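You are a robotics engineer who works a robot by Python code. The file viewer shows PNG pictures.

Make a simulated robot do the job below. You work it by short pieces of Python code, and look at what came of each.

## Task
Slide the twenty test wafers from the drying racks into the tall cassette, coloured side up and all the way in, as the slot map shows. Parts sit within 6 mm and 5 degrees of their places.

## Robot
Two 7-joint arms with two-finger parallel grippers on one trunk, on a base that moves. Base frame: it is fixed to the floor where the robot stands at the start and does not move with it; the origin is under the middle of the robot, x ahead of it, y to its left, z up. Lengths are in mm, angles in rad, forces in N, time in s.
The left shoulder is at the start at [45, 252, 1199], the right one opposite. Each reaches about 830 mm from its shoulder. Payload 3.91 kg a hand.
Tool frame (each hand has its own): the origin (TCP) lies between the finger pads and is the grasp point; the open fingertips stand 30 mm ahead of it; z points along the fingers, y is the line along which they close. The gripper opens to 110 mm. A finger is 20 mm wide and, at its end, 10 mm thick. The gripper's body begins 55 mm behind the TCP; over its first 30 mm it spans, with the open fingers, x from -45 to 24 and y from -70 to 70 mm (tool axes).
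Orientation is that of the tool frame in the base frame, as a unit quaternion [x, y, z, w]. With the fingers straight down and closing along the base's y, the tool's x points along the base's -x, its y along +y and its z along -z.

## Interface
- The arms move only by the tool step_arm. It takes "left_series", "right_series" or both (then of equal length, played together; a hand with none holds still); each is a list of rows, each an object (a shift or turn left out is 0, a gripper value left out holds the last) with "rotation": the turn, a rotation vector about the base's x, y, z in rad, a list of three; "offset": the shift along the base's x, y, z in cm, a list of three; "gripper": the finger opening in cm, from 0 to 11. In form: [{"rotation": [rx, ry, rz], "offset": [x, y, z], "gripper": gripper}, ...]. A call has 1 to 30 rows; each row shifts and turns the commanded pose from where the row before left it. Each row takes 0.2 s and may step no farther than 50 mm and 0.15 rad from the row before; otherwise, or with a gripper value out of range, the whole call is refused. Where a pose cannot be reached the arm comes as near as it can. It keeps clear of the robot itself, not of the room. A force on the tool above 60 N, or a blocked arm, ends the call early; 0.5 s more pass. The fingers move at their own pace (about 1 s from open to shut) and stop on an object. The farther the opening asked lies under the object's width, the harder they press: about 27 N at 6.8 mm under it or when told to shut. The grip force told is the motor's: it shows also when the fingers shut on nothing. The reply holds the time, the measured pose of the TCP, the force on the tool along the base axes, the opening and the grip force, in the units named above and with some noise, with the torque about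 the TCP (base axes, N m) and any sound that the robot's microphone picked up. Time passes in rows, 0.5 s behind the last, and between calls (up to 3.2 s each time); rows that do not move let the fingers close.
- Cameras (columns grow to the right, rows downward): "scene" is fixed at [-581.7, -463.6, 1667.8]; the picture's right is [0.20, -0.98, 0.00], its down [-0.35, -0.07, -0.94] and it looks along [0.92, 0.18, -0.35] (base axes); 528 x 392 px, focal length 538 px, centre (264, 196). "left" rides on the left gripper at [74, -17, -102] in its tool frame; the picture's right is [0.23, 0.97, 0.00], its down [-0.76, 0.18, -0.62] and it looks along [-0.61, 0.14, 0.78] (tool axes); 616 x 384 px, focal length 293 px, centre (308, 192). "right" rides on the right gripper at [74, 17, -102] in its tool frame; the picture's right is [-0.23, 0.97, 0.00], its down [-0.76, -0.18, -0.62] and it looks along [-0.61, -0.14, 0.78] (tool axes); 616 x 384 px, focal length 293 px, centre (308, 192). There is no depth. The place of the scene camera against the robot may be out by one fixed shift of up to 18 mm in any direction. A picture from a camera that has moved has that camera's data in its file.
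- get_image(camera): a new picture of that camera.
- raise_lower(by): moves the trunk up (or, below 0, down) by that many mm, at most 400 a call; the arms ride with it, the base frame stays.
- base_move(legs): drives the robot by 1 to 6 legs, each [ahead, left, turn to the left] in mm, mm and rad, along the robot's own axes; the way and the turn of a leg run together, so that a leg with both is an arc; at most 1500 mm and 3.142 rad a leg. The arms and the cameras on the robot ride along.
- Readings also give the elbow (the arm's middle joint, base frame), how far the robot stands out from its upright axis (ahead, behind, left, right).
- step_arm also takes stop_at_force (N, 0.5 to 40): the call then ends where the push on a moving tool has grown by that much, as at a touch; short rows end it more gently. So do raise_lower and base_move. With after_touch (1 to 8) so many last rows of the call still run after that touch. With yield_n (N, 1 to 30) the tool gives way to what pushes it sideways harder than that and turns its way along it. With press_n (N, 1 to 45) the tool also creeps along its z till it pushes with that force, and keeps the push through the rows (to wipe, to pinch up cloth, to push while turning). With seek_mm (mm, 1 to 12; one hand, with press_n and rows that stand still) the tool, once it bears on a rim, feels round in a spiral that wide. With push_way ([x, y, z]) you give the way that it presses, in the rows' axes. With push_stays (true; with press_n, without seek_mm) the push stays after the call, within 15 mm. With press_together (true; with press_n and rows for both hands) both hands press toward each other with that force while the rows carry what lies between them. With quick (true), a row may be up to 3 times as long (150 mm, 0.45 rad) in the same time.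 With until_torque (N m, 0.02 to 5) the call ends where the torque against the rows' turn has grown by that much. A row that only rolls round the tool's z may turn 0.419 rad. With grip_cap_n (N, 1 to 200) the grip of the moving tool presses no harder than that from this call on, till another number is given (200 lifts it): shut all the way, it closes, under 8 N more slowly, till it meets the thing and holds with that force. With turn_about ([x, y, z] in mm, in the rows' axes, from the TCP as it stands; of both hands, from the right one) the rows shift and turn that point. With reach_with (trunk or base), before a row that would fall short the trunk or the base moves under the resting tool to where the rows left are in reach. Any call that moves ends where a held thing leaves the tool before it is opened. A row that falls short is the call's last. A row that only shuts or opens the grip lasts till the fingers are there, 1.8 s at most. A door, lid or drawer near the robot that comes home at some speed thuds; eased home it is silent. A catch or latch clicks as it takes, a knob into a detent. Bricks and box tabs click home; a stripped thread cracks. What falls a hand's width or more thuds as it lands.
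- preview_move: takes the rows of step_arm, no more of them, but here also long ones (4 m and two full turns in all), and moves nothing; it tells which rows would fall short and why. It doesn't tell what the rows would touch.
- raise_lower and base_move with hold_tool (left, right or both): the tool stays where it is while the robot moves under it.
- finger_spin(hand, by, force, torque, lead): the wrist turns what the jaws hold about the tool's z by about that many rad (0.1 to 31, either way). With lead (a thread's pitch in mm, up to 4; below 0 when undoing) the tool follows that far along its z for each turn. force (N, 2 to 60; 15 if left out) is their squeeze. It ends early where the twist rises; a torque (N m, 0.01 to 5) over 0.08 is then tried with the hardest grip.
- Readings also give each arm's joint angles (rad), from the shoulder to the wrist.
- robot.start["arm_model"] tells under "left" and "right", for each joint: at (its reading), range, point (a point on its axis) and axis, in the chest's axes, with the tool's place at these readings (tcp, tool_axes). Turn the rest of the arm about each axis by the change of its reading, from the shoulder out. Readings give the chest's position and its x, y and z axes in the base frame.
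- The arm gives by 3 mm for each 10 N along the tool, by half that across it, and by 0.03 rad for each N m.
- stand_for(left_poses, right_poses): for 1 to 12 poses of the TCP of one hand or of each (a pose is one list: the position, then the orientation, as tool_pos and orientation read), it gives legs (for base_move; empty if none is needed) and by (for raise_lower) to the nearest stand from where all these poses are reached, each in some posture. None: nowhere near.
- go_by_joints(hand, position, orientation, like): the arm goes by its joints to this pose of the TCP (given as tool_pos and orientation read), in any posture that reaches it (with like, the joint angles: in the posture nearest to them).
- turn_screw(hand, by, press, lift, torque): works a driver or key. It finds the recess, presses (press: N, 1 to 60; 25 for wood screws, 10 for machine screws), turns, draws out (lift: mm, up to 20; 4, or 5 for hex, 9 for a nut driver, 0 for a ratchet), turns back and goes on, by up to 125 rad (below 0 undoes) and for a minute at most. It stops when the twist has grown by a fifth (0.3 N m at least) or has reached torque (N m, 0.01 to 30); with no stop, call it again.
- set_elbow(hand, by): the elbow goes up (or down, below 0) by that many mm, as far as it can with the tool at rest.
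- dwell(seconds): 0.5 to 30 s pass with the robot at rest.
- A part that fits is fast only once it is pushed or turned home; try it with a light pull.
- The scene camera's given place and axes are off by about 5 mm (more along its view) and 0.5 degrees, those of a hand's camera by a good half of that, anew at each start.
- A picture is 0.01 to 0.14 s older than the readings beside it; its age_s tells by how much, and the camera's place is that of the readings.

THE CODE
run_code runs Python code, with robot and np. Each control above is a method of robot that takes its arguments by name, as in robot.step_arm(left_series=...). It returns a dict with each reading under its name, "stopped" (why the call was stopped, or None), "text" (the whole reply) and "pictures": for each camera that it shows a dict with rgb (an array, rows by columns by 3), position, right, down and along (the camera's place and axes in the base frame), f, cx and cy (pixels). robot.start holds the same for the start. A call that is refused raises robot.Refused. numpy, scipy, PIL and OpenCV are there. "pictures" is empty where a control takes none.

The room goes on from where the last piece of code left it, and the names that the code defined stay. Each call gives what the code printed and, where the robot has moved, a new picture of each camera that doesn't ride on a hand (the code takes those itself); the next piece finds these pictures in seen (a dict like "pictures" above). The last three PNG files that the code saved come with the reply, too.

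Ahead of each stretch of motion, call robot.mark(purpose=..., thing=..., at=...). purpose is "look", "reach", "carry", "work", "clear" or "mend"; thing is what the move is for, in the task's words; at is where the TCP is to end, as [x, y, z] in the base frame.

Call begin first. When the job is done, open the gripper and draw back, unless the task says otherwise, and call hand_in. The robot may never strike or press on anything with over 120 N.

Request:
begin()

```text
The code runs in /workdir/runs/start0.
clock: 0.0
left_tool_pos: [326.8, 165.6, 1408.1]
left_orientation: [-0.001, 1.0, -0.001, 0.001]
left_force: [1.4, -0.1, -0.8]
left_moment: [0.02, 0.0, 0.01]
left_gripper_width: 109.9
left_grip_force: 0.0
left_joint angles: [2.906, 0.574, -1.621, 1.569, -0.681, 2.011, -1.955]
left_elbow: [212.3, 405.1, 1447.7]
right_tool_pos: [322.2, -173.0, 1413.4]
right_orientation: [0.0, 1.0, -0.001, -0.001]
right_force: [0.5, 0.0, -0.4]
right_moment: [0.02, 0.0, 0.0]
right_gripper_width: 110.0
right_grip_force: 0.1
right_joint angles: [2.95, 0.579, -1.669, 1.562, -0.66, 2.011, -1.986]
right_elbow: [194.1, -407.5, 1452.6]
trunk travel left (down, up): [-456.0, 59.0]
robot x, y, heading: [0.6, -2.3, 0.001]
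stands out: [374.0, 280.0, 476.0, 479.0]
chest position: [26.3, 0.7, 1204.7]
chest axes: [[0.9414, 0.0, -0.3374], [0.0, 1.0, 0.0], [0.3374, 0.0, 0.9414]]
at 0 s; pictures: scene
```

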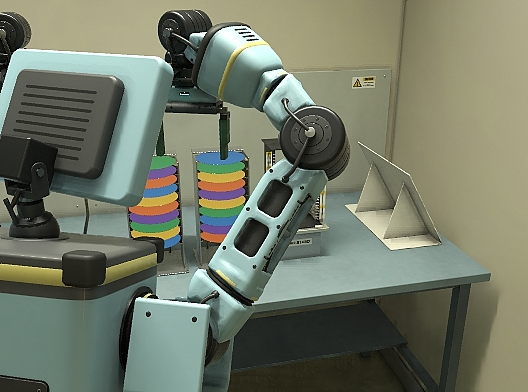

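```python
from PIL import Image
import json
def save(p,name,scale=1):
    im=Image.fromarray(np.asarray(p['rgb']).astype(np.uint8))
    if scale!=1: im=im.resize((int(im.width*scale),int(im.height*scale)),Image.LANCZOS)
    im.save(name)
print(robot.start.keys())
for k,v in robot.start.items():
    if k not in('pictures',): print(k,v)
P={}
for c in ['scene','left','right']:
    r=robot.get_image(camera=c)
    print(r.keys())
    p=r['pictures'][c]
    P[c]=p
    print({k:v for k,v in p.items() if k!='rgb'})
    save(p,c+'.png',2)
```

```text
dict_keys(['stopped', 'text', 'clock', 'left_tool_pos', 'left_orientation', 'left_force', 'left_moment', 'left_gripper_width', 'left_grip_force', 'left_joint angles', 'left_elbow', 'right_tool_pos', 'right_orientation', 'right_force', 'right_moment', 'right_gripper_width', 'right_grip_force', 'right_joint angles', 'right_elbow', 'trunk travel left (down, up)', 'robot x, y, heading', 'stands out', 'chest position', 'chest axes', 'pictures', 'arm_model'])
stopped None
text clock: 0.0
left_tool_pos: [326.8, 165.6, 1408.1]
left_orientation: [-0.001, 1.0, -0.001, 0.001]
left_force: [1.4, -0.1, -0.8]
left_moment: [0.02, 0.0, 0.01]
left_gripper_width: 109.9
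left_grip_force: 0.0
left_joint angles: [2.906, 0.574, -1.621, 1.569, -0.681, 2.011, -1.955]
left_elbow: [212.3, 405.1, 1447.7]
right_tool_pos: [322.2, -173.0, 1413.4]
right_orientation: [0.0, 1.0, -0.001, -0.001]
right_force: [0.5, 0.0, -0.4]
right_moment: [0.02, 0.0, 0.0]
right_gripper_width: 110.0
right_grip_force: 0.1
right_joint angles: [2.95, 0.579, -1.669, 1.562, -0.66, 2.011, -1.986]
right_elbow: [194.1, -407.5, 1452.6]
trunk travel left (down, up): [-456.0, 59.0]
robot x, y, heading: [0.6, -2.3, 0.001]
stands out: [374.0, 280.0, 476.0, 479.0]
chest position: [26.3, 0.7, 1204.7]
chest axes: [[0.9414, 0.0, -0.3374], [0.0, 1.0, 0.0], [0.3374, 0.0, 0.9414]]
clock 0.0
left_tool_pos [326.8, 165.6, 1408.1]
left_orientation [-0.001, 1.0, -0.001, 0.001]
left_force [1.4, -0.1, -0.8]
left_moment [0.02, 0.0, 0.01]
left_gripper_width 109.9
left_grip_force 0.0
left_joint angles [2.906, 0.574, -1.621, 1.569, -0.681, 2.011, -1.955]
left_elbow [212.3, 405.1, 1447.7]
right_tool_pos [322.2, -173.0, 1413.4]
right_orientation [0.0, 1.0, -0.001, -0.001]
right_force [0.5, 0.0, -0.4]
right_moment [0.02, 0.0, 0.0]
right_gripper_width 110.0
right_grip_force 0.1
right_joint angles [2.95, 0.579, -1.669, 1.562, -0.66, 2.011, -1.986]
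right_elbow [194.1, -407.5, 1452.6]
trunk travel left (down, up) [-456.0, 59.0]
robot x, y, heading [0.6, -2.3, 0.001]
stands out [374.0, 280.0, 476.0, 479.0]
chest position [26.3, 0.7, 1204.7]
chest axes [[0.9414, 0.0, -0.3374], [0.0, 1.0, 0.0], [0.3374, 0.0, 0.9414]]
arm_model {'left': {'at': [2.90667, 0.57352, -1.62159, 1.56905, -0.68103, 2.00992, -1.95407], 'range': [[-1.15192, 2.96706], [-0.40143, 2.56563], [-2.56563, 2.56563], [0.03491, 2.51327], [-2.86234, 2.86234], [-2.00713, 2.00713], [-3.00197, 3.00197]], 'point': [[20.0, 182.0, 0.0], [20.0, 252.0, 0.0], [39.5, 306.2, 81.6], [90.3, 407.4, 287.3], [113.5, 341.3, 362.6], [150.2, 166.3, 470.5], [168.8, 166.2, 418.7]], 'axis': [[0.0, -1.0, 0.0], [-0.9725, 0.0, 0.2327], [-0.1955, -0.5426, -0.817], [0.9649, 0.0427, -0.2592], [-0.1758, 0.838, -0.5166], [0.8725, 0.3756, 0.3124], [-0.3378, 0.0019, 0.9412]], 'slides': [False, False, False, False, False, False, False], 'tcp': [214.4, 165.9, 291.7], 'tool_axes': [[-0.9412, -0.0017, -0.3378], [-0.001, 1.0, -0.0024], [0.3378, -0.0019, -0.9412]]}, 'right': {'at': [2.94943, 0.57927, -1.66819, 1.56172, -0.65921, 2.00992, -1.98706], 'range': [[-1.15192, 2.96706], [-0.40143, 2.56563], [-2.56563, 2.56563], [0.03491, 2.51327], [-2.86234, 2.86234], [-2.00713, 2.00713], [-3.00197, 3.00197]], 'point': [[20.0, -182.0, 0.0], [20.0, -252.0, 0.0], [36.0, -306.7, 82.0], [79.2, -409.2, 288.9], [103.7, -344.5, 364.8], [145.7, -171.6, 474.3], [164.2, -171.6, 422.5]], 'axis': [[0.0, -1.0, 0.0], [0.9816, 0.0, -0.191], [0.1598, -0.5475, 0.8214], [-0.9668, 0.0814, 0.2423], [0.201, 0.8278, 0.5238], [-0.8609, 0.4043, -0.3087], [0.3375, 0.0001, -0.9413]], 'slides': [False, False, False, False, False, False, False], 'tcp': [209.8, -171.6, 295.4], 'tool_axes': [[-0.9413, 0.0, -0.3375], [0.0, 1.0, 0.0001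], [0.3375, 0.0001, -0.9413]]}}
dict_keys(['stopped', 'text', 'taken', 'pictures'])
{'position': array([-581.7, -463.6, 1667.8]), 'right': array([ 0.1966, -0.9805,  0.    ]), 'down': array([-0.3476, -0.0697, -0.935 ]), 'along': array([ 0.9168,  0.1838, -0.3546]), 'f': 538.5, 'cx': 264.0, 'cy': 196.0, 'age_s': 0.117}
dict_keys(['stopped', 'text', 'taken', 'pictures'])
{'position': array([ 253.4,  149. , 1510.7]), 'right': array([-0.2285,  0.9735, -0.0013]), 'down': array([0.7617, 0.1796, 0.6225]), 'along': array([ 0.6063,  0.1412, -0.7826]), 'f': 293.3, 'cx': 308.0, 'cy': 192.0, 'age_s': 0.106}
dict_keys(['stopped', 'text', 'taken', 'pictures'])
{'position': array([ 249.8, -156.5, 1515.7]), 'right': array([0.2289, 0.9734, 0.0017]), 'down': array([ 0.7599, -0.1798,  0.6247]), 'along': array([ 0.6084, -0.1417, -0.7809]), 'f': 293.3, 'cx': 308.0, 'cy': 192.0, 'age_s': 0.121}
at 0 s; pictures: scene.png, left.png, right.png
```

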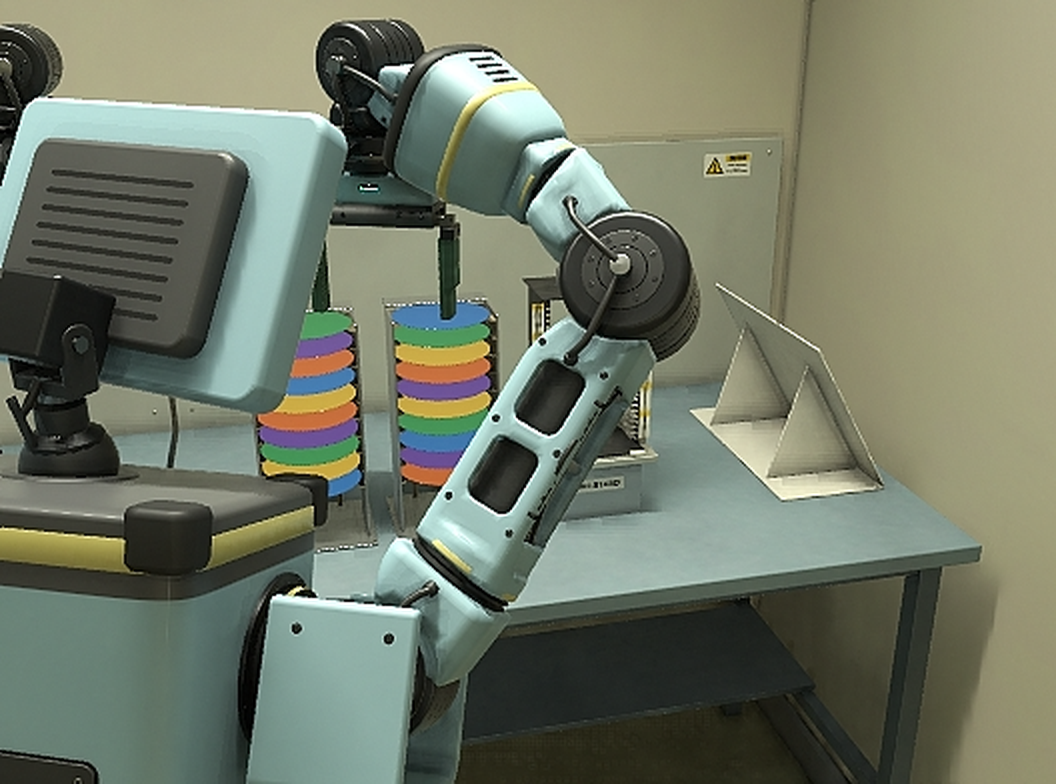

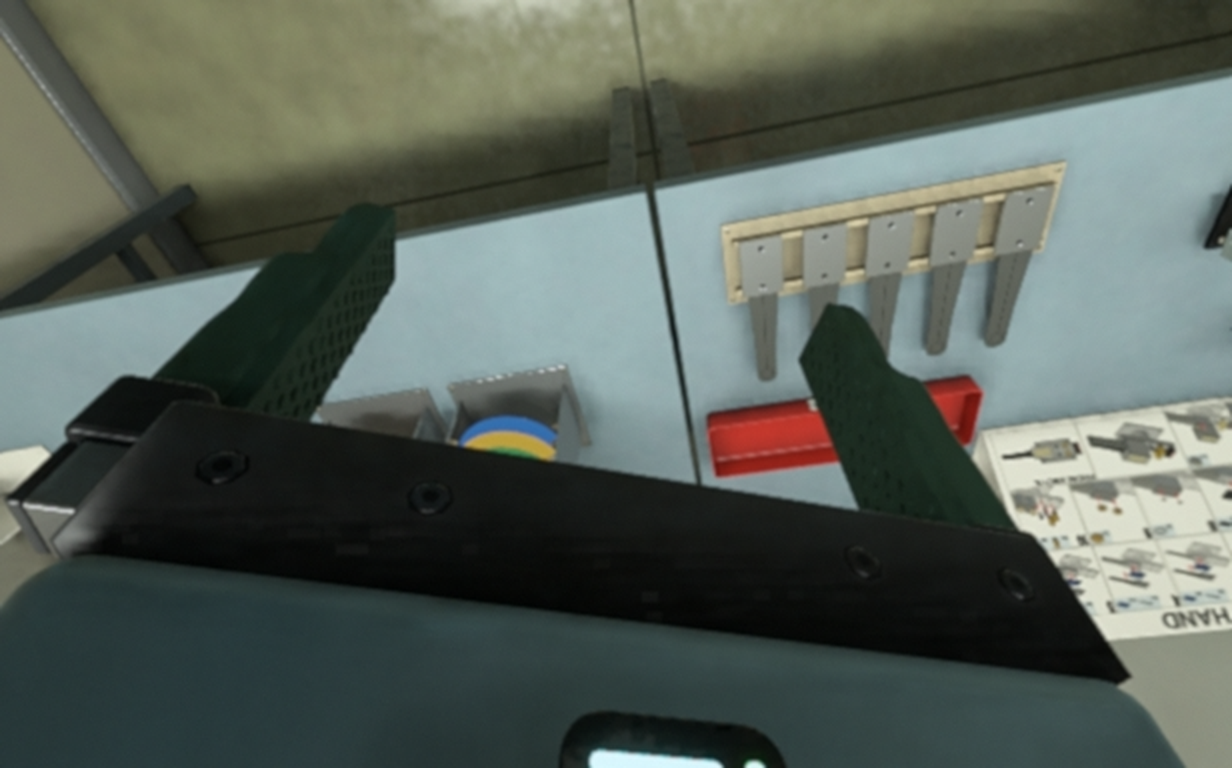

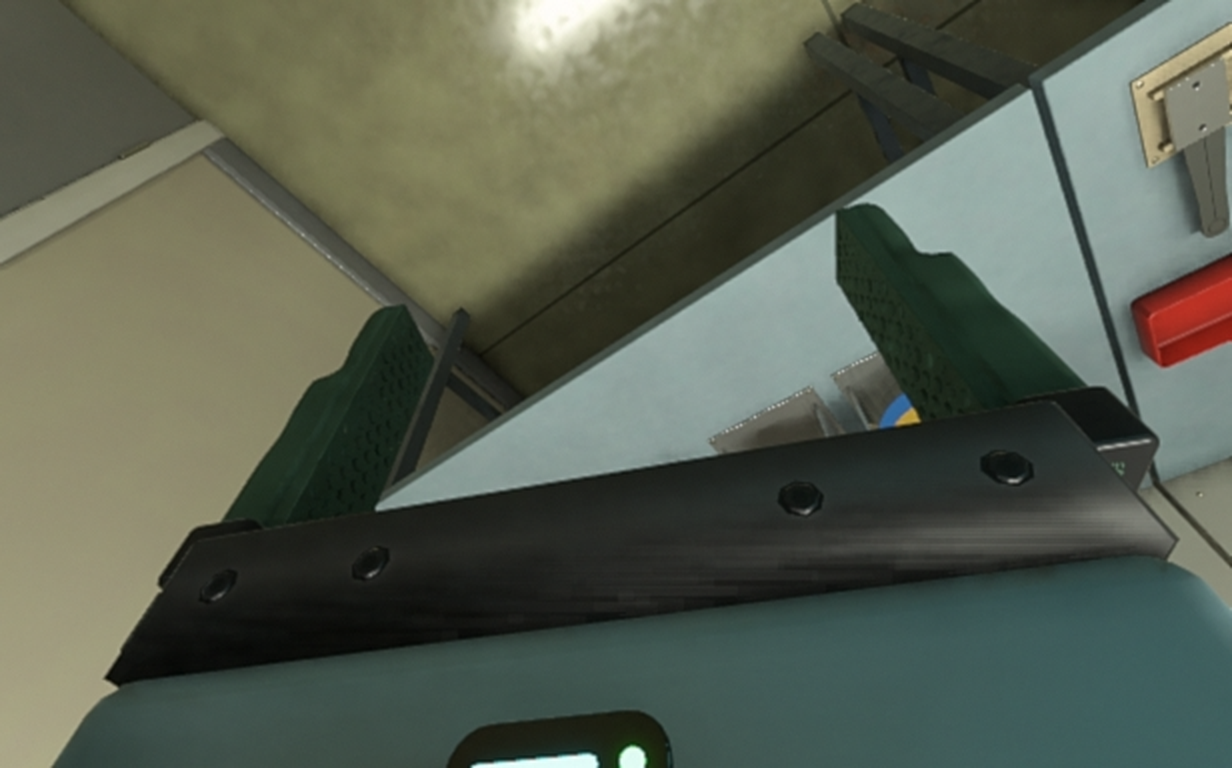

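```python
def crop(p,box,name,scale=4):
    im=Image.fromarray(np.asarray(p['rgb']).astype(np.uint8)).crop(box)
    im=im.resize((int(im.width*scale),int(im.height*scale)),Image.BICUBIC); im.save(name)
def ray(p,u,v):
    d=np.array(p['along'])+np.array(p['right'])*(u-p['cx'])/p['f']+np.array(p['down'])*(v-p['cy'])/p['f']
    return np.array(p['position'],float),d/np.linalg.norm(d)
def proj(p,X):
    X=np.asarray(X,float)-np.array(p['position'])
    z=X@np.array(p['along'])
    return np.stack([p['cx']+p['f']*(X@np.array(p['right']))/z,p['cy']+p['f']*(X@np.array(p['down']))/z],-1)
def onz(p,u,v,z):
    o,d=ray(p,u,v); return o+d*(z-o[2])/d[2]
def tri(obs):
    A=np.zeros((3,3));b=np.zeros(3);rs=[]
    for p,u,v in obs:
        o,d=ray(p,u,v);M=np.eye(3)-np.outer(d,d);A+=M;b+=M@o;rs.append((o,M))
    X=np.linalg.solve(A,b)
    return X,[round(float(np.linalg.norm(M@(X-o))),1) for o,M in rs]
crop(P['scene'],(110,120,290,290),'a.png',6)
crop(P['scene'],(250,120,470,290),'b.png',5)
# rack base plates
print(tri([(P['left'],566/2,366/2),(P['right'],884/2,350/2)]))
print(tri([(P['left'],450/2,383/2),(P['right'],833/2,374/2)]))
print(tri([(P['left'],428/2,389/2),(P['right'],811/2,387/2)]))
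print(tri([(P['left'],320/2,406/2),(P['right'],710/2,440/2)]))
print(tri([(P['left'],722/2,226/2),(P['right'],1131/2,80/2)]))
print(tri([(P['left'],650/2,183/2),(P['right'],1034/2,82/2)]))
```

```text
(array([997.68129275, 207.94227278, 562.80445141]), [25.9, 25.9])
(array([830.99081942,  33.13360203, 837.46926535]), [1.5, 1.5])
(array([850.97002162,   1.73830309, 835.50366623]), [1.0, 1.0])
(array([ 928.30235832, -159.20964442,  831.11953308]), [2.0, 2.0])
(array([506.56928936, 339.04124263, 838.02530529]), [1.4, 1.4])
(array([481.74811493, 241.37089112, 835.03234414]), [2.9, 2.9])
at 0 s; pictures: a.png, b.png
```

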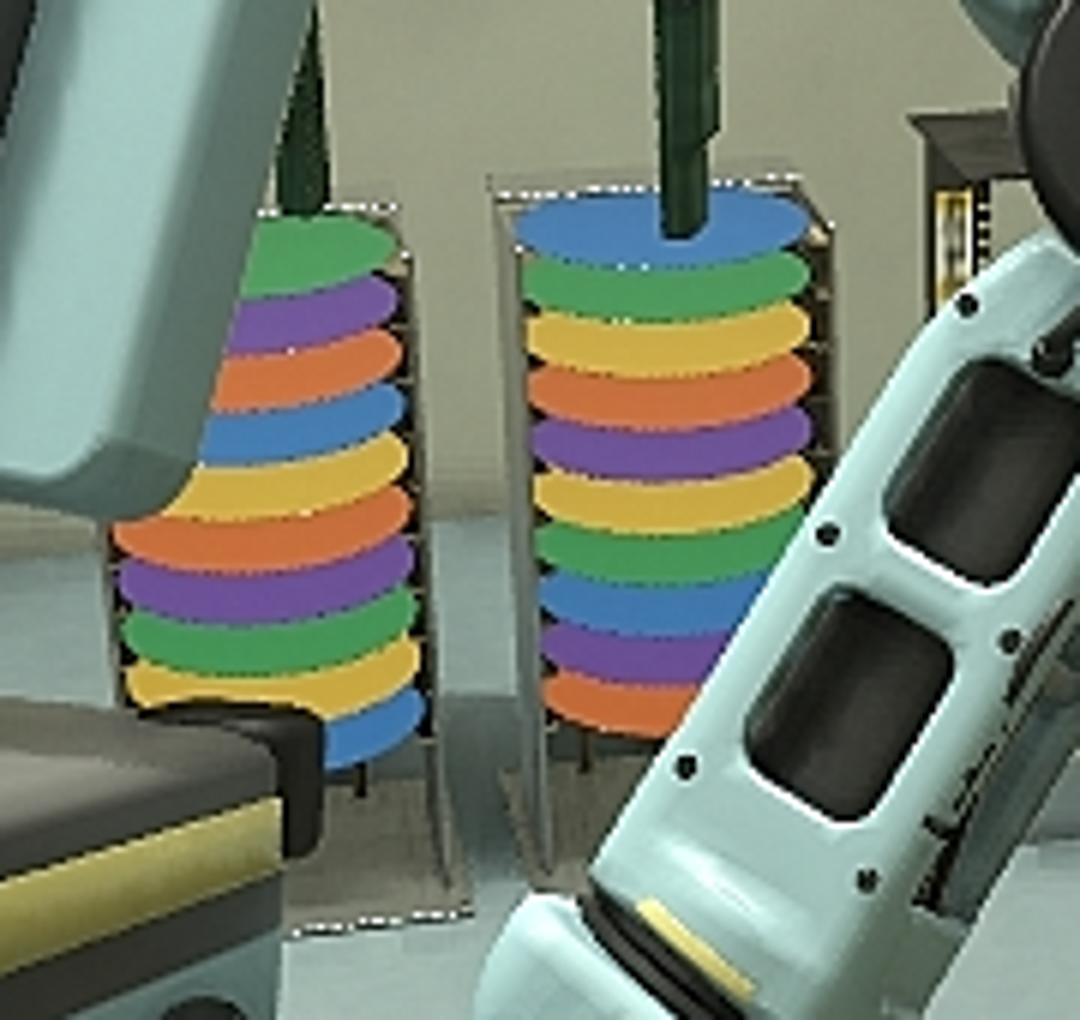

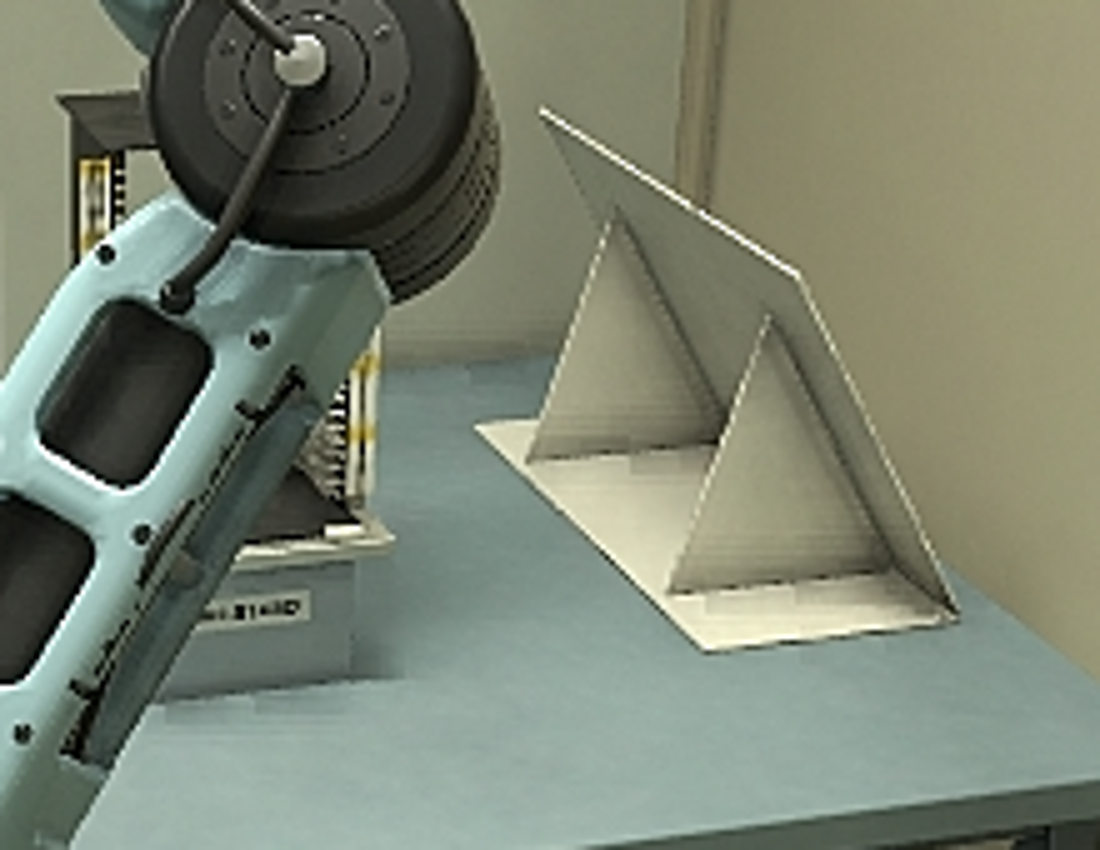

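```python
S=P['scene']
Z=835
np.set_printoptions(precision=1,suppress=True,linewidth=150)
def b2(u,v): return (250+u/5-0.0,120+v/5-0.0)
def a2(u,v): return (110+u/6,120+v/6)
for n,(u,v) in dict(e1=b2(475,426),e2=b2(706,651),e3=b2(958,620),ped1=b2(352,678),ped0=b2(150,703),r1=a2(470,912),r1b=a2(290,935),r2b=a2(500,772),corner=(981/2,547/2),edge=(510/2,612/2),far=(783/2,378/2),fw=(400/2,412/2)).items():
    print(n,onz(S,u,v,Z))
for n,(u,v) in dict(a=(1034,82),b=(382,496),c=(700,290)).items(): print(n,onz(P['right'],u/2,v/2,Z))
for n,(u,v) in dict(a=(0,312),b=(650,183),c=(1232,75),r1=(566,366),r2=(450,383),r3=(428,389),r4=(320,406),r5=(592,445)).items(): print(n,onz(P['left'],u/2,v/2,Z))
# wall/floor
for n,(u,v) in dict(a=(215,140),b=(520,395),c=(0,215),d=(462,312)).items(): print(n,onz(P['right'],u/2,v/2,0))
```

```text
e1 [1531.8 -384.7  835. ]
e2 [1141.1 -565.3  835. ]
e3 [1226.1 -740.8  835. ]
ped1 [1052.5 -330.2  835. ]
ped0 [ 990.1 -202.6  835. ]
r1 [856.3  70.  835. ]
r1b [814.2 154.2 835. ]
r2b [1018.4  107.1  835. ]
corner [1034.8 -869.9  835. ]
edge [ 704.3 -179.8  835. ]
far [1772.1 -579.   835. ]
fw [1404.2  205.9  835. ]
a [484.9 241.9 835. ]
b [ 930.4 -736.5  835. ]
c [ 651.2 -136.   835. ]
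a [ 846.5 -562.5  835. ]
b [478.7 241.3 835. ]
c [232.2 798.6 835. ]
r1 [761.2 193.4 835. ]
r2 [831.1  32.9 835. ]
r3 [850.1   1.8 835. ]
r4 [ 921.6 -156.8  835. ]
r5 [907.5 262.  835. ]
a [  447.4 -1221.8     0. ]
b [1402.5 -756.1    0. ]
c [  484.6 -1907.5     0. ]
d [1053.6 -819.3    0. ]
at 0 s; pictures: none, as the robot has not moved
```

```python
from scipy.spatial.transform import Rotation as Rot
th=np.radians(24.8)
def setframe(t):
    global th,U,W,B
    th=t;U=np.array([np.cos(t),np.sin(t),0]);W=np.array([-np.sin(t),np.cos(t),0]);B=np.stack([U,W,[0,0,1]],1)
setframe(th)
def tob(X): return np.asarray(X,float)@B
def fromb(X): return np.asarray(X,float)@B.T
def onplane(p,u,v,n,c):
    o,d=ray(p,u,v); n=np.asarray(n,float); return o+d*(c-o@n)/(d@n)
for Zs in (835,845):
    e3=onz(S,*b2(958,620),Zs);e1=onz(S,*b2(475,426),Zs);e2=onz(S,*b2(706,651),Zs)
    print(Zs,tob(e1),tob(e2),tob(e3))
    print('top near',tob(onplane(S,*b2(800,272),U,e3@U)),'top far',tob(onplane(S,*b2(541,110),U,e1@U)))
    pd=onz(S,*b2(352,678),Zs); print('ped',tob(pd),'ped top',tob(onplane(S,*b2(352,560),U,pd@U)),'plate',tob(onplane(S,*b2(395,542),U,pd@U-10)),'cas top left',tob(onplane(S,*b2(58,97),U,pd@U+0)),tob(onplane(S,*b2(75,150),U,pd@U+0)))
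    r1=onz(S,*a2(470,912),Zs); print('r1',tob(r1))
    for v in (268,320,375,430,482,535,587,637,688,738):
        print(tob(onplane(S,*a2(640,v),U,r1@U+10)))
    print('corner',tob(onz(S,981/2,547/2,Zs)),tob(onz(S,510/2,612/2,Zs)))
for n,(u,v) in dict(a=(215,140),b=(520,395),d=(462,312)).items(): print(n,tob(onz(P['right'],u/2,v/2,0)))
crop(P['right'],(0,0,308,260),'a.png',4)
crop(P['left'],(0,130,330,280),'b.png',4)
```

```text
835 [1229.1 -991.7  835. ] [ 798.8 -991.9  835. ] [  802.3 -1186.8   835. ]
top near [  802.3 -1036.2  1105.6] top far [ 1229.1 -1032.8  1104.2]
ped [ 817.  -741.2  835. ] ped top [ 817.  -737.8  922.8] plate [ 807.  -763.6  937.5] cas top left [ 817.  -538.  1250.9] [ 817.  -548.5 1217.1]
r1 [ 806.6 -295.6  835. ]
[ 816.6 -398.9 1181.4]
[ 816.6 -398.  1154. ]
[ 816.6 -397.1 1124.7]
[ 816.6 -396.2 1095. ]
[ 816.6 -395.3 1066.6]
[ 816.6 -394.4 1037.3]
[ 816.6 -393.4 1008.1]
[ 816.6 -392.5  979.8]
[ 816.6 -391.6  950.6]
[ 816.6 -390.7  921.6]
corner [  574.5 -1223.7   835. ] [ 564.  -458.6  835. ]
845 [1205.7 -981.9  845. ] [ 780.5 -982.1  845. ] [  784.  -1174.7   845. ]
top near [  784.  -1025.8  1112.4] top far [ 1205.7 -1022.5  1110.9]
ped [ 798.5 -734.4  845. ] ped top [ 798.5 -731.   931.7] plate [ 788.5 -756.5  946.4] cas top left [ 798.5 -533.6 1255.9] [ 798.5 -544.1 1222.5]
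r1 [ 788.3 -294.2  845. ]
[ 798.3 -396.2 1187.2]
[ 798.3 -395.4 1160.1]
[ 798.3 -394.5 1131.1]
[ 798.3 -393.5 1101.8]
[ 798.3 -392.7 1073.7]
[ 798.3 -391.8 1044.8]
[ 798.3 -390.9 1016. ]
[ 798.3 -390.   988. ]
[ 798.3 -389.1  959.1]
[ 798.3 -388.2  930.5]
corner [  558.9 -1211.1   845. ] [ 548.5 -455.2  845. ]
a [ -106.4 -1296.8     0. ]
b [  956.  -1274.6     0. ]
d [  612.8 -1185.6     0. ]
at 0 s; pictures: a.png, b.png
```

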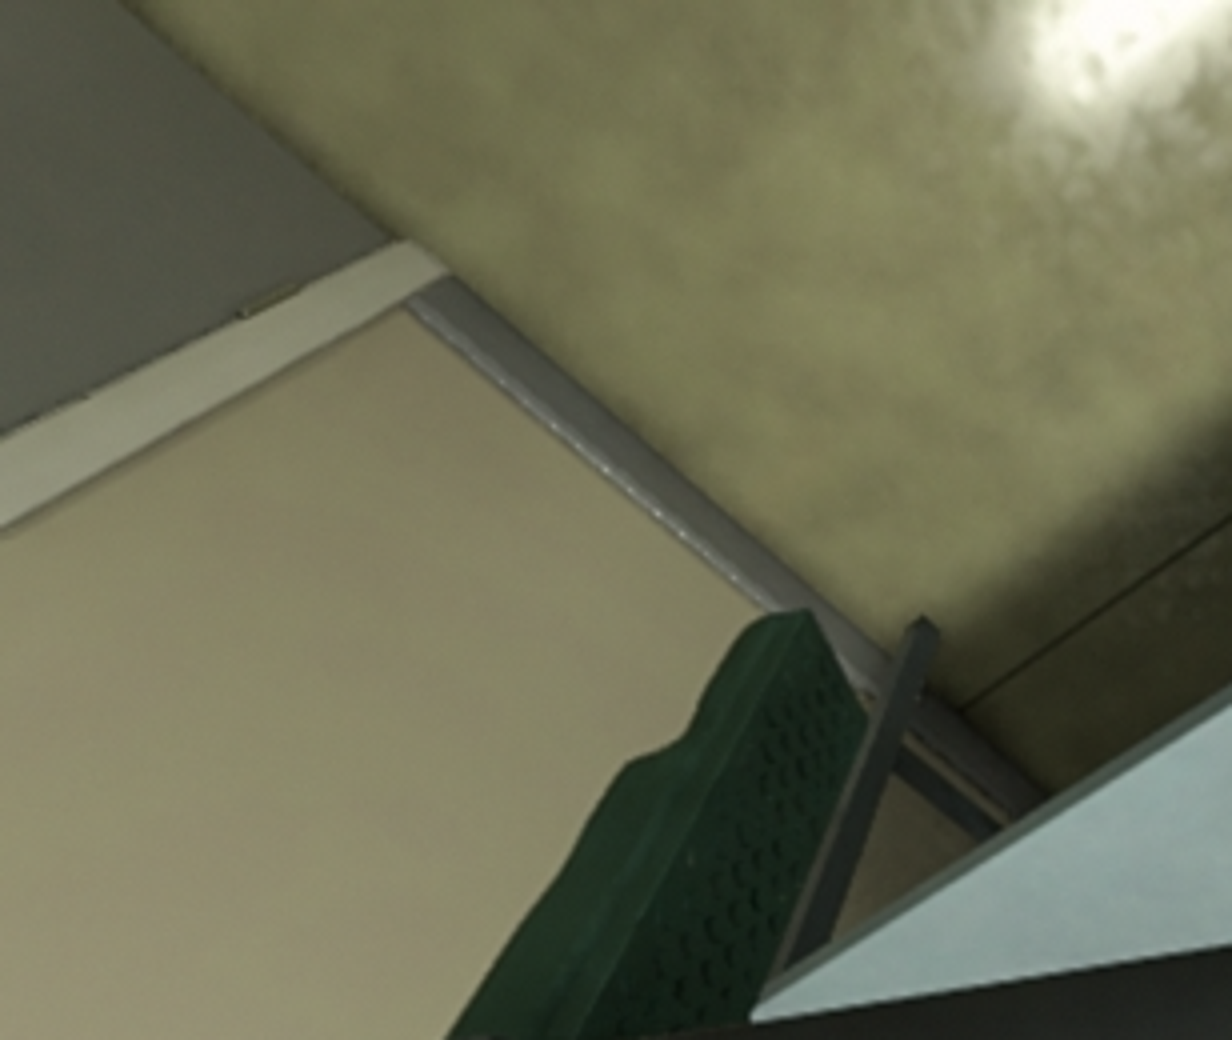

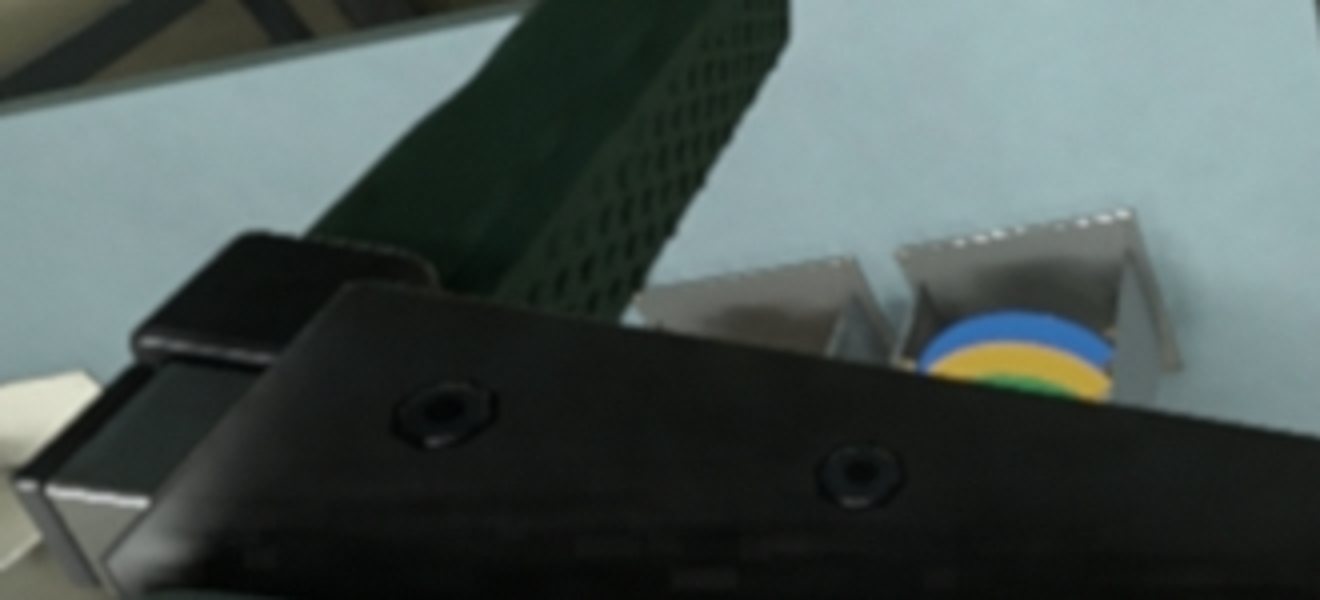

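```python
from scipy.optimize import least_squares
AM=robot.start['arm_model']
def fk(hand,q,pts=False):
    m=AM[hand];R=np.eye(3);t=np.zeros(3);out=[]
    for i in range(7):
        a=np.array(m['axis'][i]);a=a/np.linalg.norm(a);p=np.array(m['point'][i])
        out.append(R@p+t)
        Ri=Rot.from_rotvec(a*(q[i]-m['at'][i])).as_matrix()
        t=R@(p-Ri@p)+t;R=R@Ri
    T=R@np.array(m['tcp'])+t; A=R@np.array(m['tool_axes']).T
    return (T,A,np.array(out)) if pts else (T,A)
st=robot.start
CA=np.array(st['chest axes']).T;CP=np.array(st['chest position'])
for h in('left','right'):
    T,A,pts=fk(h,st[h+'_joint angles'],True)
    print(CA@T+CP,st[h+'_tool_pos']);print(np.round(CA@A,2));print(pts@CA.T+CP)
def ik(hand,X,R,CP,CA,q0,wq=0.0):
    m=AM[hand];rg=np.array(m['range'])
    Xc=CA.T@(X-CP);Rc=CA.T@R
    def f(q):
        T,A=fk(hand,q)
        return np.r_[(T-Xc),200*Rot.from_matrix(A@Rc.T).as_rotvec(),wq*(q-q0)]
    s=least_squares(f,np.clip(q0,rg[:,0]+1e-3,rg[:,1]-1e-3),bounds=(rg[:,0],rg[:,1]),max_nfev=60)
    return s.x,np.linalg.norm(s.fun[:6])
def Rzy(z,y):
    z=np.array(z,float);z/=np.linalg.norm(z);y=np.array(y,float);y=y-z*(y@z);y/=np.linalg.norm(y)
    return np.stack([np.cross(y,z),y,z],1)
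def pose(Xb,Rb): return list(map(float,fromb(Xb)))+list(map(float,Rot.from_matrix(B@Rb).as_quat()))
Rup=Rzy([1,0,0],[0,0,1]);Rdn=Rzy([1,0,0],[0,0,-1])
work=[(u,w,z) for u in(600,790) for w in(-231,-660) for z in(920,1200)]
for h in('left','right'):
    for nm,R in(('up',Rup),('dn',Rdn)):
        r=robot.stand_for(**{h+'_poses':[pose(x,R) for x in work]})
        print(h,nm,{k:v for k,v in r.items() if k not in('pictures',)})
```

```text
[ 326.5  166.9 1406.9] [326.8, 165.6, 1408.1]
[[-1. -0. -0.]
 [-0.  1. -0.]
 [ 0. -0. -1.]]
[[  45.1  182.7 1198. ]
 [  45.1  252.7 1198. ]
 [  91.   306.9 1268.1]
 [ 208.4  408.2 1444.5]
 [ 255.6  342.2 1507.6]
 [ 326.6  167.2 1596.9]
 [ 326.6  167.2 1541.9]]
[ 323.5 -171.1 1411.9] [322.2, -173.0, 1413.4]
[[-1.  0.  0.]
 [ 0.  1. -0.]
 [-0. -0. -1.]]
[[  45.1 -181.3 1198. ]
 [  45.1 -251.3 1198. ]
 [  87.8 -306.  1269.8]
 [ 198.2 -408.4 1450.1]
 [ 246.9 -343.7 1513.2]
 [ 323.4 -170.7 1602. ]
 [ 323.4 -170.9 1547. ]]
left up {'stopped': None, 'text': 'legs: [[300.0, -525.0, 0.0]]\nby: -100.0', 'legs': [[300.0, -525.0, 0.0]], 'by': -100.0}
left dn {'stopped': None, 'text': 'legs: [[300.0, -525.0, 0.0]]\nby: -100.0', 'legs': [[300.0, -525.0, 0.0]], 'by': -100.0}
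right up {'stopped': None, 'text': 'legs: [[150.0, -75.0, 0.0], [0.0, 0.0, 0.524]]\nby: -100.0', 'legs': [[150.0, -75.0, 0.0], [0.0, 0.0, 0.524]], 'by': -100.0}
right dn {'stopped': None, 'text': 'legs: [[225.0, -75.0, 0.0], [0.0, 0.0, 0.262]]\nby: -100.0', 'legs': [[225.0, -75.0, 0.0], [0.0, 0.0, 0.262]], 'by': -100.0}
at 0 s; pictures: scene
```

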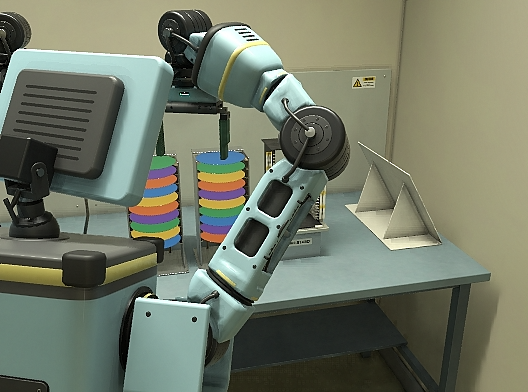

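```python
def chest_at(u0,w0,dh=0,dz=0):
    Rz=Rot.from_rotvec([0,0,th+dh]).as_matrix()
    return fromb([u0,w0,0])+Rz@(np.array([26,0,1204.7+dz])),Rz@CA
rng=np.random.default_rng(0)
def sols(hand,Xb,Rb,cp,ca,n=14):
    rg=np.array(AM[hand]['range']);out=[]
    for i in range(n):
        q0=rg[:,0]+(rg[:,1]-rg[:,0])*rng.uniform(.1,.9,7)
        q,e=ik(hand,fromb(Xb),B@Rb,cp,ca,q0)
        if e<1:
            T,A,pts=fk(hand,q,True)
            out.append((np.minimum(q-rg[:,0],rg[:,1]-q).min(),q,tob(ca@pts[3]+cp)))
    return sorted(out,key=lambda a:-a[0])
np.set_printoptions(precision=2)
for h,u0,w0 in(('left',80,-620),('right',80,-270)):
    cp,ca=chest_at(u0,w0)
    for nm,R in(('up',Rup),('dn',Rdn)):
        print(h,nm)
        for x in work:
            s=sols(h,x,R,cp,ca)
            print('  ',x,len(s),(round(s[0][0],2),s[0][1],s[0][2].round()) if s else None)
```

```text
left up
   (600, -231, 920) 11 (np.float64(0.61), array([ 0.5 ,  1.12, -0.77,  1.9 , -1.06, -0.73,  0.53]), array([ 172.,  -77., 1041.]))
   (600, -231, 1200) 13 (np.float64(0.21), array([ 2.44,  1.52, -2.1 ,  2.3 , -0.01, -0.78,  0.03]), array([ 170.,  -37., 1207.]))
   (600, -660, 920) 8 (np.float64(0.51), array([ 1.03,  0.11, -1.44,  1.58, -0.88, -1.4 , -0.  ]), array([ 339., -360.,  942.]))
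   (600, -660, 1200) 10 (np.float64(0.29), array([ 1.44,  0.02, -1.15,  1.95, -0.43, -1.71, -0.53]), array([ 427., -387., 1056.]))
   (790, -231, 920) 13 (np.float64(1.11), array([ 1.02,  0.7 , -0.86,  1.17, -1.22, -0.36,  0.65]), array([ 309., -170., 1001.]))
   (790, -231, 1200) 11 (np.float64(0.94), array([ 1.6 ,  0.99, -1.12,  1.57,  0.14, -0.56, -0.36]), array([ 324., -104., 1148.]))
   (790, -660, 920) 10 (np.float64(0.23), array([ 1.3 , -0.17, -1.33,  0.68, -0.87, -0.89,  0.34]), array([ 393., -453., 1017.]))
   (790, -660, 1200) 9 (np.float64(0.44), array([ 1.91,  0.04, -1.56,  1.23,  0.  , -1.19, -0.01]), array([ 458., -386., 1198.]))
left dn
   (600, -231, 920) 13 (np.float64(0.61), array([ 0.8 ,  1.21, -1.16,  1.9 ,  2.11,  0.86,  0.64]), array([ 199.,  -67., 1074.]))
   (600, -231, 1200) 12 (np.float64(0.21), array([ 0.62,  0.77,  0.16,  2.3 ,  0.43, -0.98,  2.05]), array([ 217., -132.,  980.]))
   (600, -660, 920) 7 (np.float64(0.42), array([ 0.74,  0.02, -1.09,  1.58,  2.02,  1.13, -0.19]), array([ 266., -388.,  896.]))
   (600, -660, 1200) 7 (np.float64(0.33), array([ 1.36, -0.01, -1.09,  1.95, -0.49, -1.67,  2.53]), array([ 415., -399., 1036.]))
   (790, -231, 920) 12 (np.float64(0.97), array([ 0.98,  0.67, -0.76,  1.17,  1.9 ,  0.31,  0.59]), array([ 304., -177.,  990.]))
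   (790, -231, 1200) 14 (np.float64(0.94), array([ 1.19,  0.68, -0.35,  1.57,  0.35, -0.67,  2.02]), array([ 342., -166., 1043.]))
   (790, -660, 920) 4 (np.float64(0.24), array([ 1.4 , -0.16, -1.61,  0.68, -0.64, -0.97, -2.71]), array([ 406., -451., 1037.]))
   (790, -660, 1200) 9 (np.float64(0.32), array([ 1.54, -0.09, -0.96,  1.23, -0.4 , -1.1 ,  2.67]), array([ 437., -421., 1092.]))
right up
   (600, -231, 920) 6 (np.float64(0.2), array([ 0.45, -0.2 , -0.72,  1.58,  1.74,  0.75, -0.33]), array([ 182., -435.,  880.]))
   (600, -231, 1200) 9 (np.float64(0.29), array([ 1.2 , -0.11, -0.95,  1.96, -0.62, -1.56,  2.36]), array([ 384., -461.,  996.]))
   (600, -660, 920) 14 (np.float64(0.61), array([ 0.17,  0.51,  0.04,  1.9 , -0.28, -0.18,  2.35]), array([ 103., -685.,  907.]))
   (600, -660, 1200) 12 (np.float64(0.21), array([ 0.11,  2.22, -0.11,  2.3 , -0.37, -0.91, -2.23]), array([ 199., -789., 1385.]))
   (790, -231, 920) 8 (np.float64(0.25), array([ 1.39, -0.16, -1.57,  0.69, -0.66, -0.96, -2.72]), array([ 405., -441., 1035.]))
   (790, -231, 1200) 9 (np.float64(0.29), array([ 2.28, -0.07, -2.14,  1.23,  0.38, -1.11, -2.71]), array([ 439., -475., 1300.]))
   (790, -660, 920) 13 (np.float64(1.0), array([ 0.92,  0.61, -0.6 ,  1.17,  1.87,  0.23,  0.5 ]), array([ 299., -699.,  974.]))
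   (790, -660, 1200) 10 (np.float64(0.79), array([ 1.26,  0.79, -0.52,  1.57,  0.31, -0.63,  2.21]), array([ 335., -747., 1068.]))
right dn
   (600, -231, 920) 9 (np.float64(0.51), array([ 0.98,  0.11, -1.37,  1.58, -0.92, -1.36, -0.04]), array([ 327., -528.,  932.]))
   (600, -231, 1200) 3 (np.float64(0.31), array([ 1.23, -0.09, -0.98,  1.96, -0.6 , -1.59, -0.75]), array([ 390., -467., 1002.]))
   (600, -660, 920) 13 (np.float64(0.61), array([ 0.22,  0.85, -0.27,  1.9 , -1.02, -0.43,  0.22]), array([ 124., -766.,  970.]))
   (600, -660, 1200) 13 (np.float64(0.21), array([ 0.89,  1.48, -0.5 ,  2.3 ,  0.06, -0.78, -0.12]), array([ 170., -852., 1174.]))
   (790, -231, 920) 10 (np.float64(0.24), array([ 1.35, -0.16, -1.46,  0.69, -0.75, -0.93,  0.38]), array([ 400., -440., 1026.]))
   (790, -231, 1200) 10 (np.float64(0.43), array([ 1.79,  0.03, -1.37,  1.23, -0.13, -1.18, -0.15]), array([ 456., -502., 1162.]))
   (790, -660, 920) 10 (np.float64(1.13), array([ 1.22,  0.79, -1.27,  1.17, -1.11, -0.52,  0.82]), array([ 327., -737., 1042.]))
   (790, -660, 1200) 13 (np.float64(0.94), array([ 1.44,  0.93, -0.86,  1.57,  0.22, -0.58, -0.58]), array([ 326., -776., 1116.]))
at 0 s; pictures: none, as the robot has not moved
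```

```python
import cv2
CAMT={'left':dict(pos=np.array([74,-17,-102.]),right=[0.23,0.97,0],down=[-0.76,0.18,-0.62],along=[-0.61,0.14,0.78]),
      'right':dict(pos=np.array([74,17,-102.]),right=[-0.23,0.97,0],down=[-0.76,-0.18,-0.62],along=[-0.61,-0.14,0.78])}
def vcam(hand,X,R):
    c=CAMT[hand];return dict(position=np.array(X)+R@c['pos'],right=R@np.array(c['right']),down=R@np.array(c['down']),along=R@np.array(c['along']),f=293.3,cx=308,cy=192)
def card(a,b): return np.array([770+430*a,-1195+150*b,840+270*b])
def drawcard(X,R):
    im=P['right']['rgb'].copy();c=vcam('right',X,R)
    for a in np.linspace(0,1,6):
        for seg in([card(a,0),card(a,1)],[card(0,a),card(1,a)]):
            q=proj(c,seg).round().astype(int);cv2.line(im,tuple(map(int,q[0])),tuple(map(int,q[1])),(255,0,0),1)
    return im,c
ims=[]
cp,ca=chest_at(80,-620)
for X,z,x in(([830,-1130,1190],[1,-0.05,-0.75],[0,-1,0]),([800,-1135,1170],[1,-0.05,-0.65],[0,-1,0]),([790,-1150,1180],[1,-0.1,-0.9],[-0.3,-1,-0.3]),([800,-1130,1200],[1,-0.1,-0.7],[0,-1,0.4])):
    z=np.array(z,float);z/=np.linalg.norm(z);R=Rzy(z,np.cross(z,x))
    im,c=drawcard(X,R);ims.append(im)
    s=sols('right',X,R,cp,ca)
    print(X,c['position'],'wrist',X-190*z,[(round(a[0],2),a[1],a[2].round()) for a in s[:2]])
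Image.fromarray(np.vstack([np.hstack(ims[:2]),np.hstack(ims[2:])])).save('a.png')
```

```text
[830, -1130, 1190] [  735.9  -1199.86  1239.33] wrist [  678.12 -1122.41  1303.91] [(np.float64(0.73), array([ 1.7 ,  0.41,  0.12,  0.76,  0.29, -1.27, -1.94]), array([  429., -1007.,  1164.])), (np.float64(0.73), array([ 1.76,  0.63, -0.53,  0.76,  0.81, -1.13, -1.71]), array([  403., -1056.,  1181.]))]
[800, -1135, 1170] [  702.69 -1204.66  1212.98] wrist [  640.84 -1127.04  1273.46] [(np.float64(0.94), array([ 1.59,  0.81, -0.6 ,  1.08,  0.92, -1.06, -1.55]), array([  361., -1102.,  1145.])), (np.float64(0.85), array([ 1.52,  0.71, -0.36,  1.08,  0.77, -1.15, -1.64]), array([  374., -1082.,  1125.]))]
[790, -1150, 1180] [  681.21 -1203.76  1217.99] wrist [  649.16 -1135.92  1306.75] [(np.float64(0.89), array([ 1.87,  0.87, -1.04,  0.95,  1.15, -1.11, -1.13]), array([  360., -1110.,  1202.])), (np.float64(0.59), array([ 1.61,  0.54, -0.05,  0.95,  0.44, -1.41, -1.43]), array([  407., -1041.,  1140.]))]
[800, -1130, 1200] [  715.41 -1197.06  1267.21] wrist [  644.87 -1114.49  1308.59] [(np.float64(0.91), array([ 1.75,  0.83, -0.8 ,  1.05,  0.96, -1.1 , -1.78]), array([  365., -1103.,  1179.])), (np.float64(0.9), array([ 1.73,  0.82, -0.77,  1.05,  0.94, -1.11, -1.79]), array([  367., -1102.,  1176.]))]
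at 0 s; pictures: a.png
```

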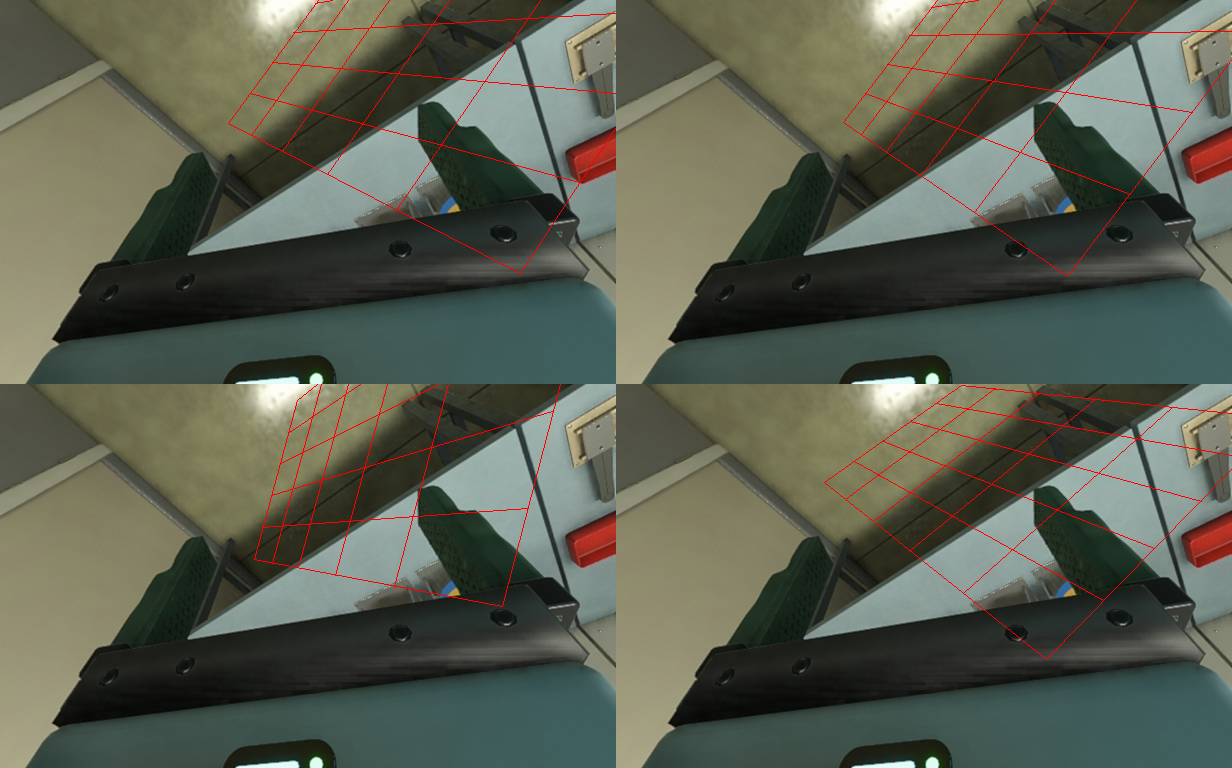

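```python
tgt=fromb([80,-620,0])[:2]-np.array([0.6,-2.3])
t=th-0.001
V=np.array([[np.sin(t),-(1-np.cos(t))],[1-np.cos(t),np.sin(t)]])/t
leg=np.linalg.solve(V,tgt);print(leg)
robot.mark(purpose='reach',thing='drying racks and cassette on the bench',at=[float(v) for v in fromb([80+326,-620+166,1408])])
r=robot.base_move(legs=[[float(leg[0]),float(leg[1]),float(t)]])
print(r['text'])
last=r
def snap(c):
    return robot.get_image(camera=c)['pictures'][c]
P1={c:snap(c) for c in('scene','left','right')}
save(P1['left'],'left.png',2);save(P1['right'],'right.png',2);crop(P1['scene'],(110,100,470,300),'a.png',4)
```

```text
[ 213.12 -590.45]
clock: 5.7
left_tool_pos: [551.5, -228.7, 1407.5]
left_orientation: [-0.223, 0.975, -0.001, 0.0]
left_force: [0.3, -0.5, 0.6]
left_moment: [-0.04, 0.01, 0.01]
left_gripper_width: 109.9
left_grip_force: 0.0
left_joint angles: [2.906, 0.574, -1.621, 1.569, -0.681, 2.011, -1.955]
left_elbow: [340.6, -63.8, 1447.7]
right_tool_pos: [694.9, -534.6, 1413.7]
right_orientation: [-0.221, 0.975, 0.0, 0.0]
right_force: [-1.0, -0.2, 0.8]
right_moment: [-0.01, 0.03, -0.01]
right_gripper_width: 110.0
right_grip_force: 0.1
right_joint angles: [2.95, 0.579, -1.669, 1.562, -0.66, 2.011, -1.986]
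right_elbow: [687.0, -804.2, 1450.4]
trunk travel left (down, up): [-456.0, 59.0]
robot x, y, heading: [333.1, -521.8, 0.446]
stands out: [374.0, 280.0, 477.0, 478.0]
chest position: [352.0, -507.8, 1205.3]
chest axes: [[0.8491, 0.4065, -0.3372], [-0.432, 0.9019, -0.0006], [0.3039, 0.1462, 0.9414]]
at 6 s; pictures: scene, left.png, right.png, a.png
```

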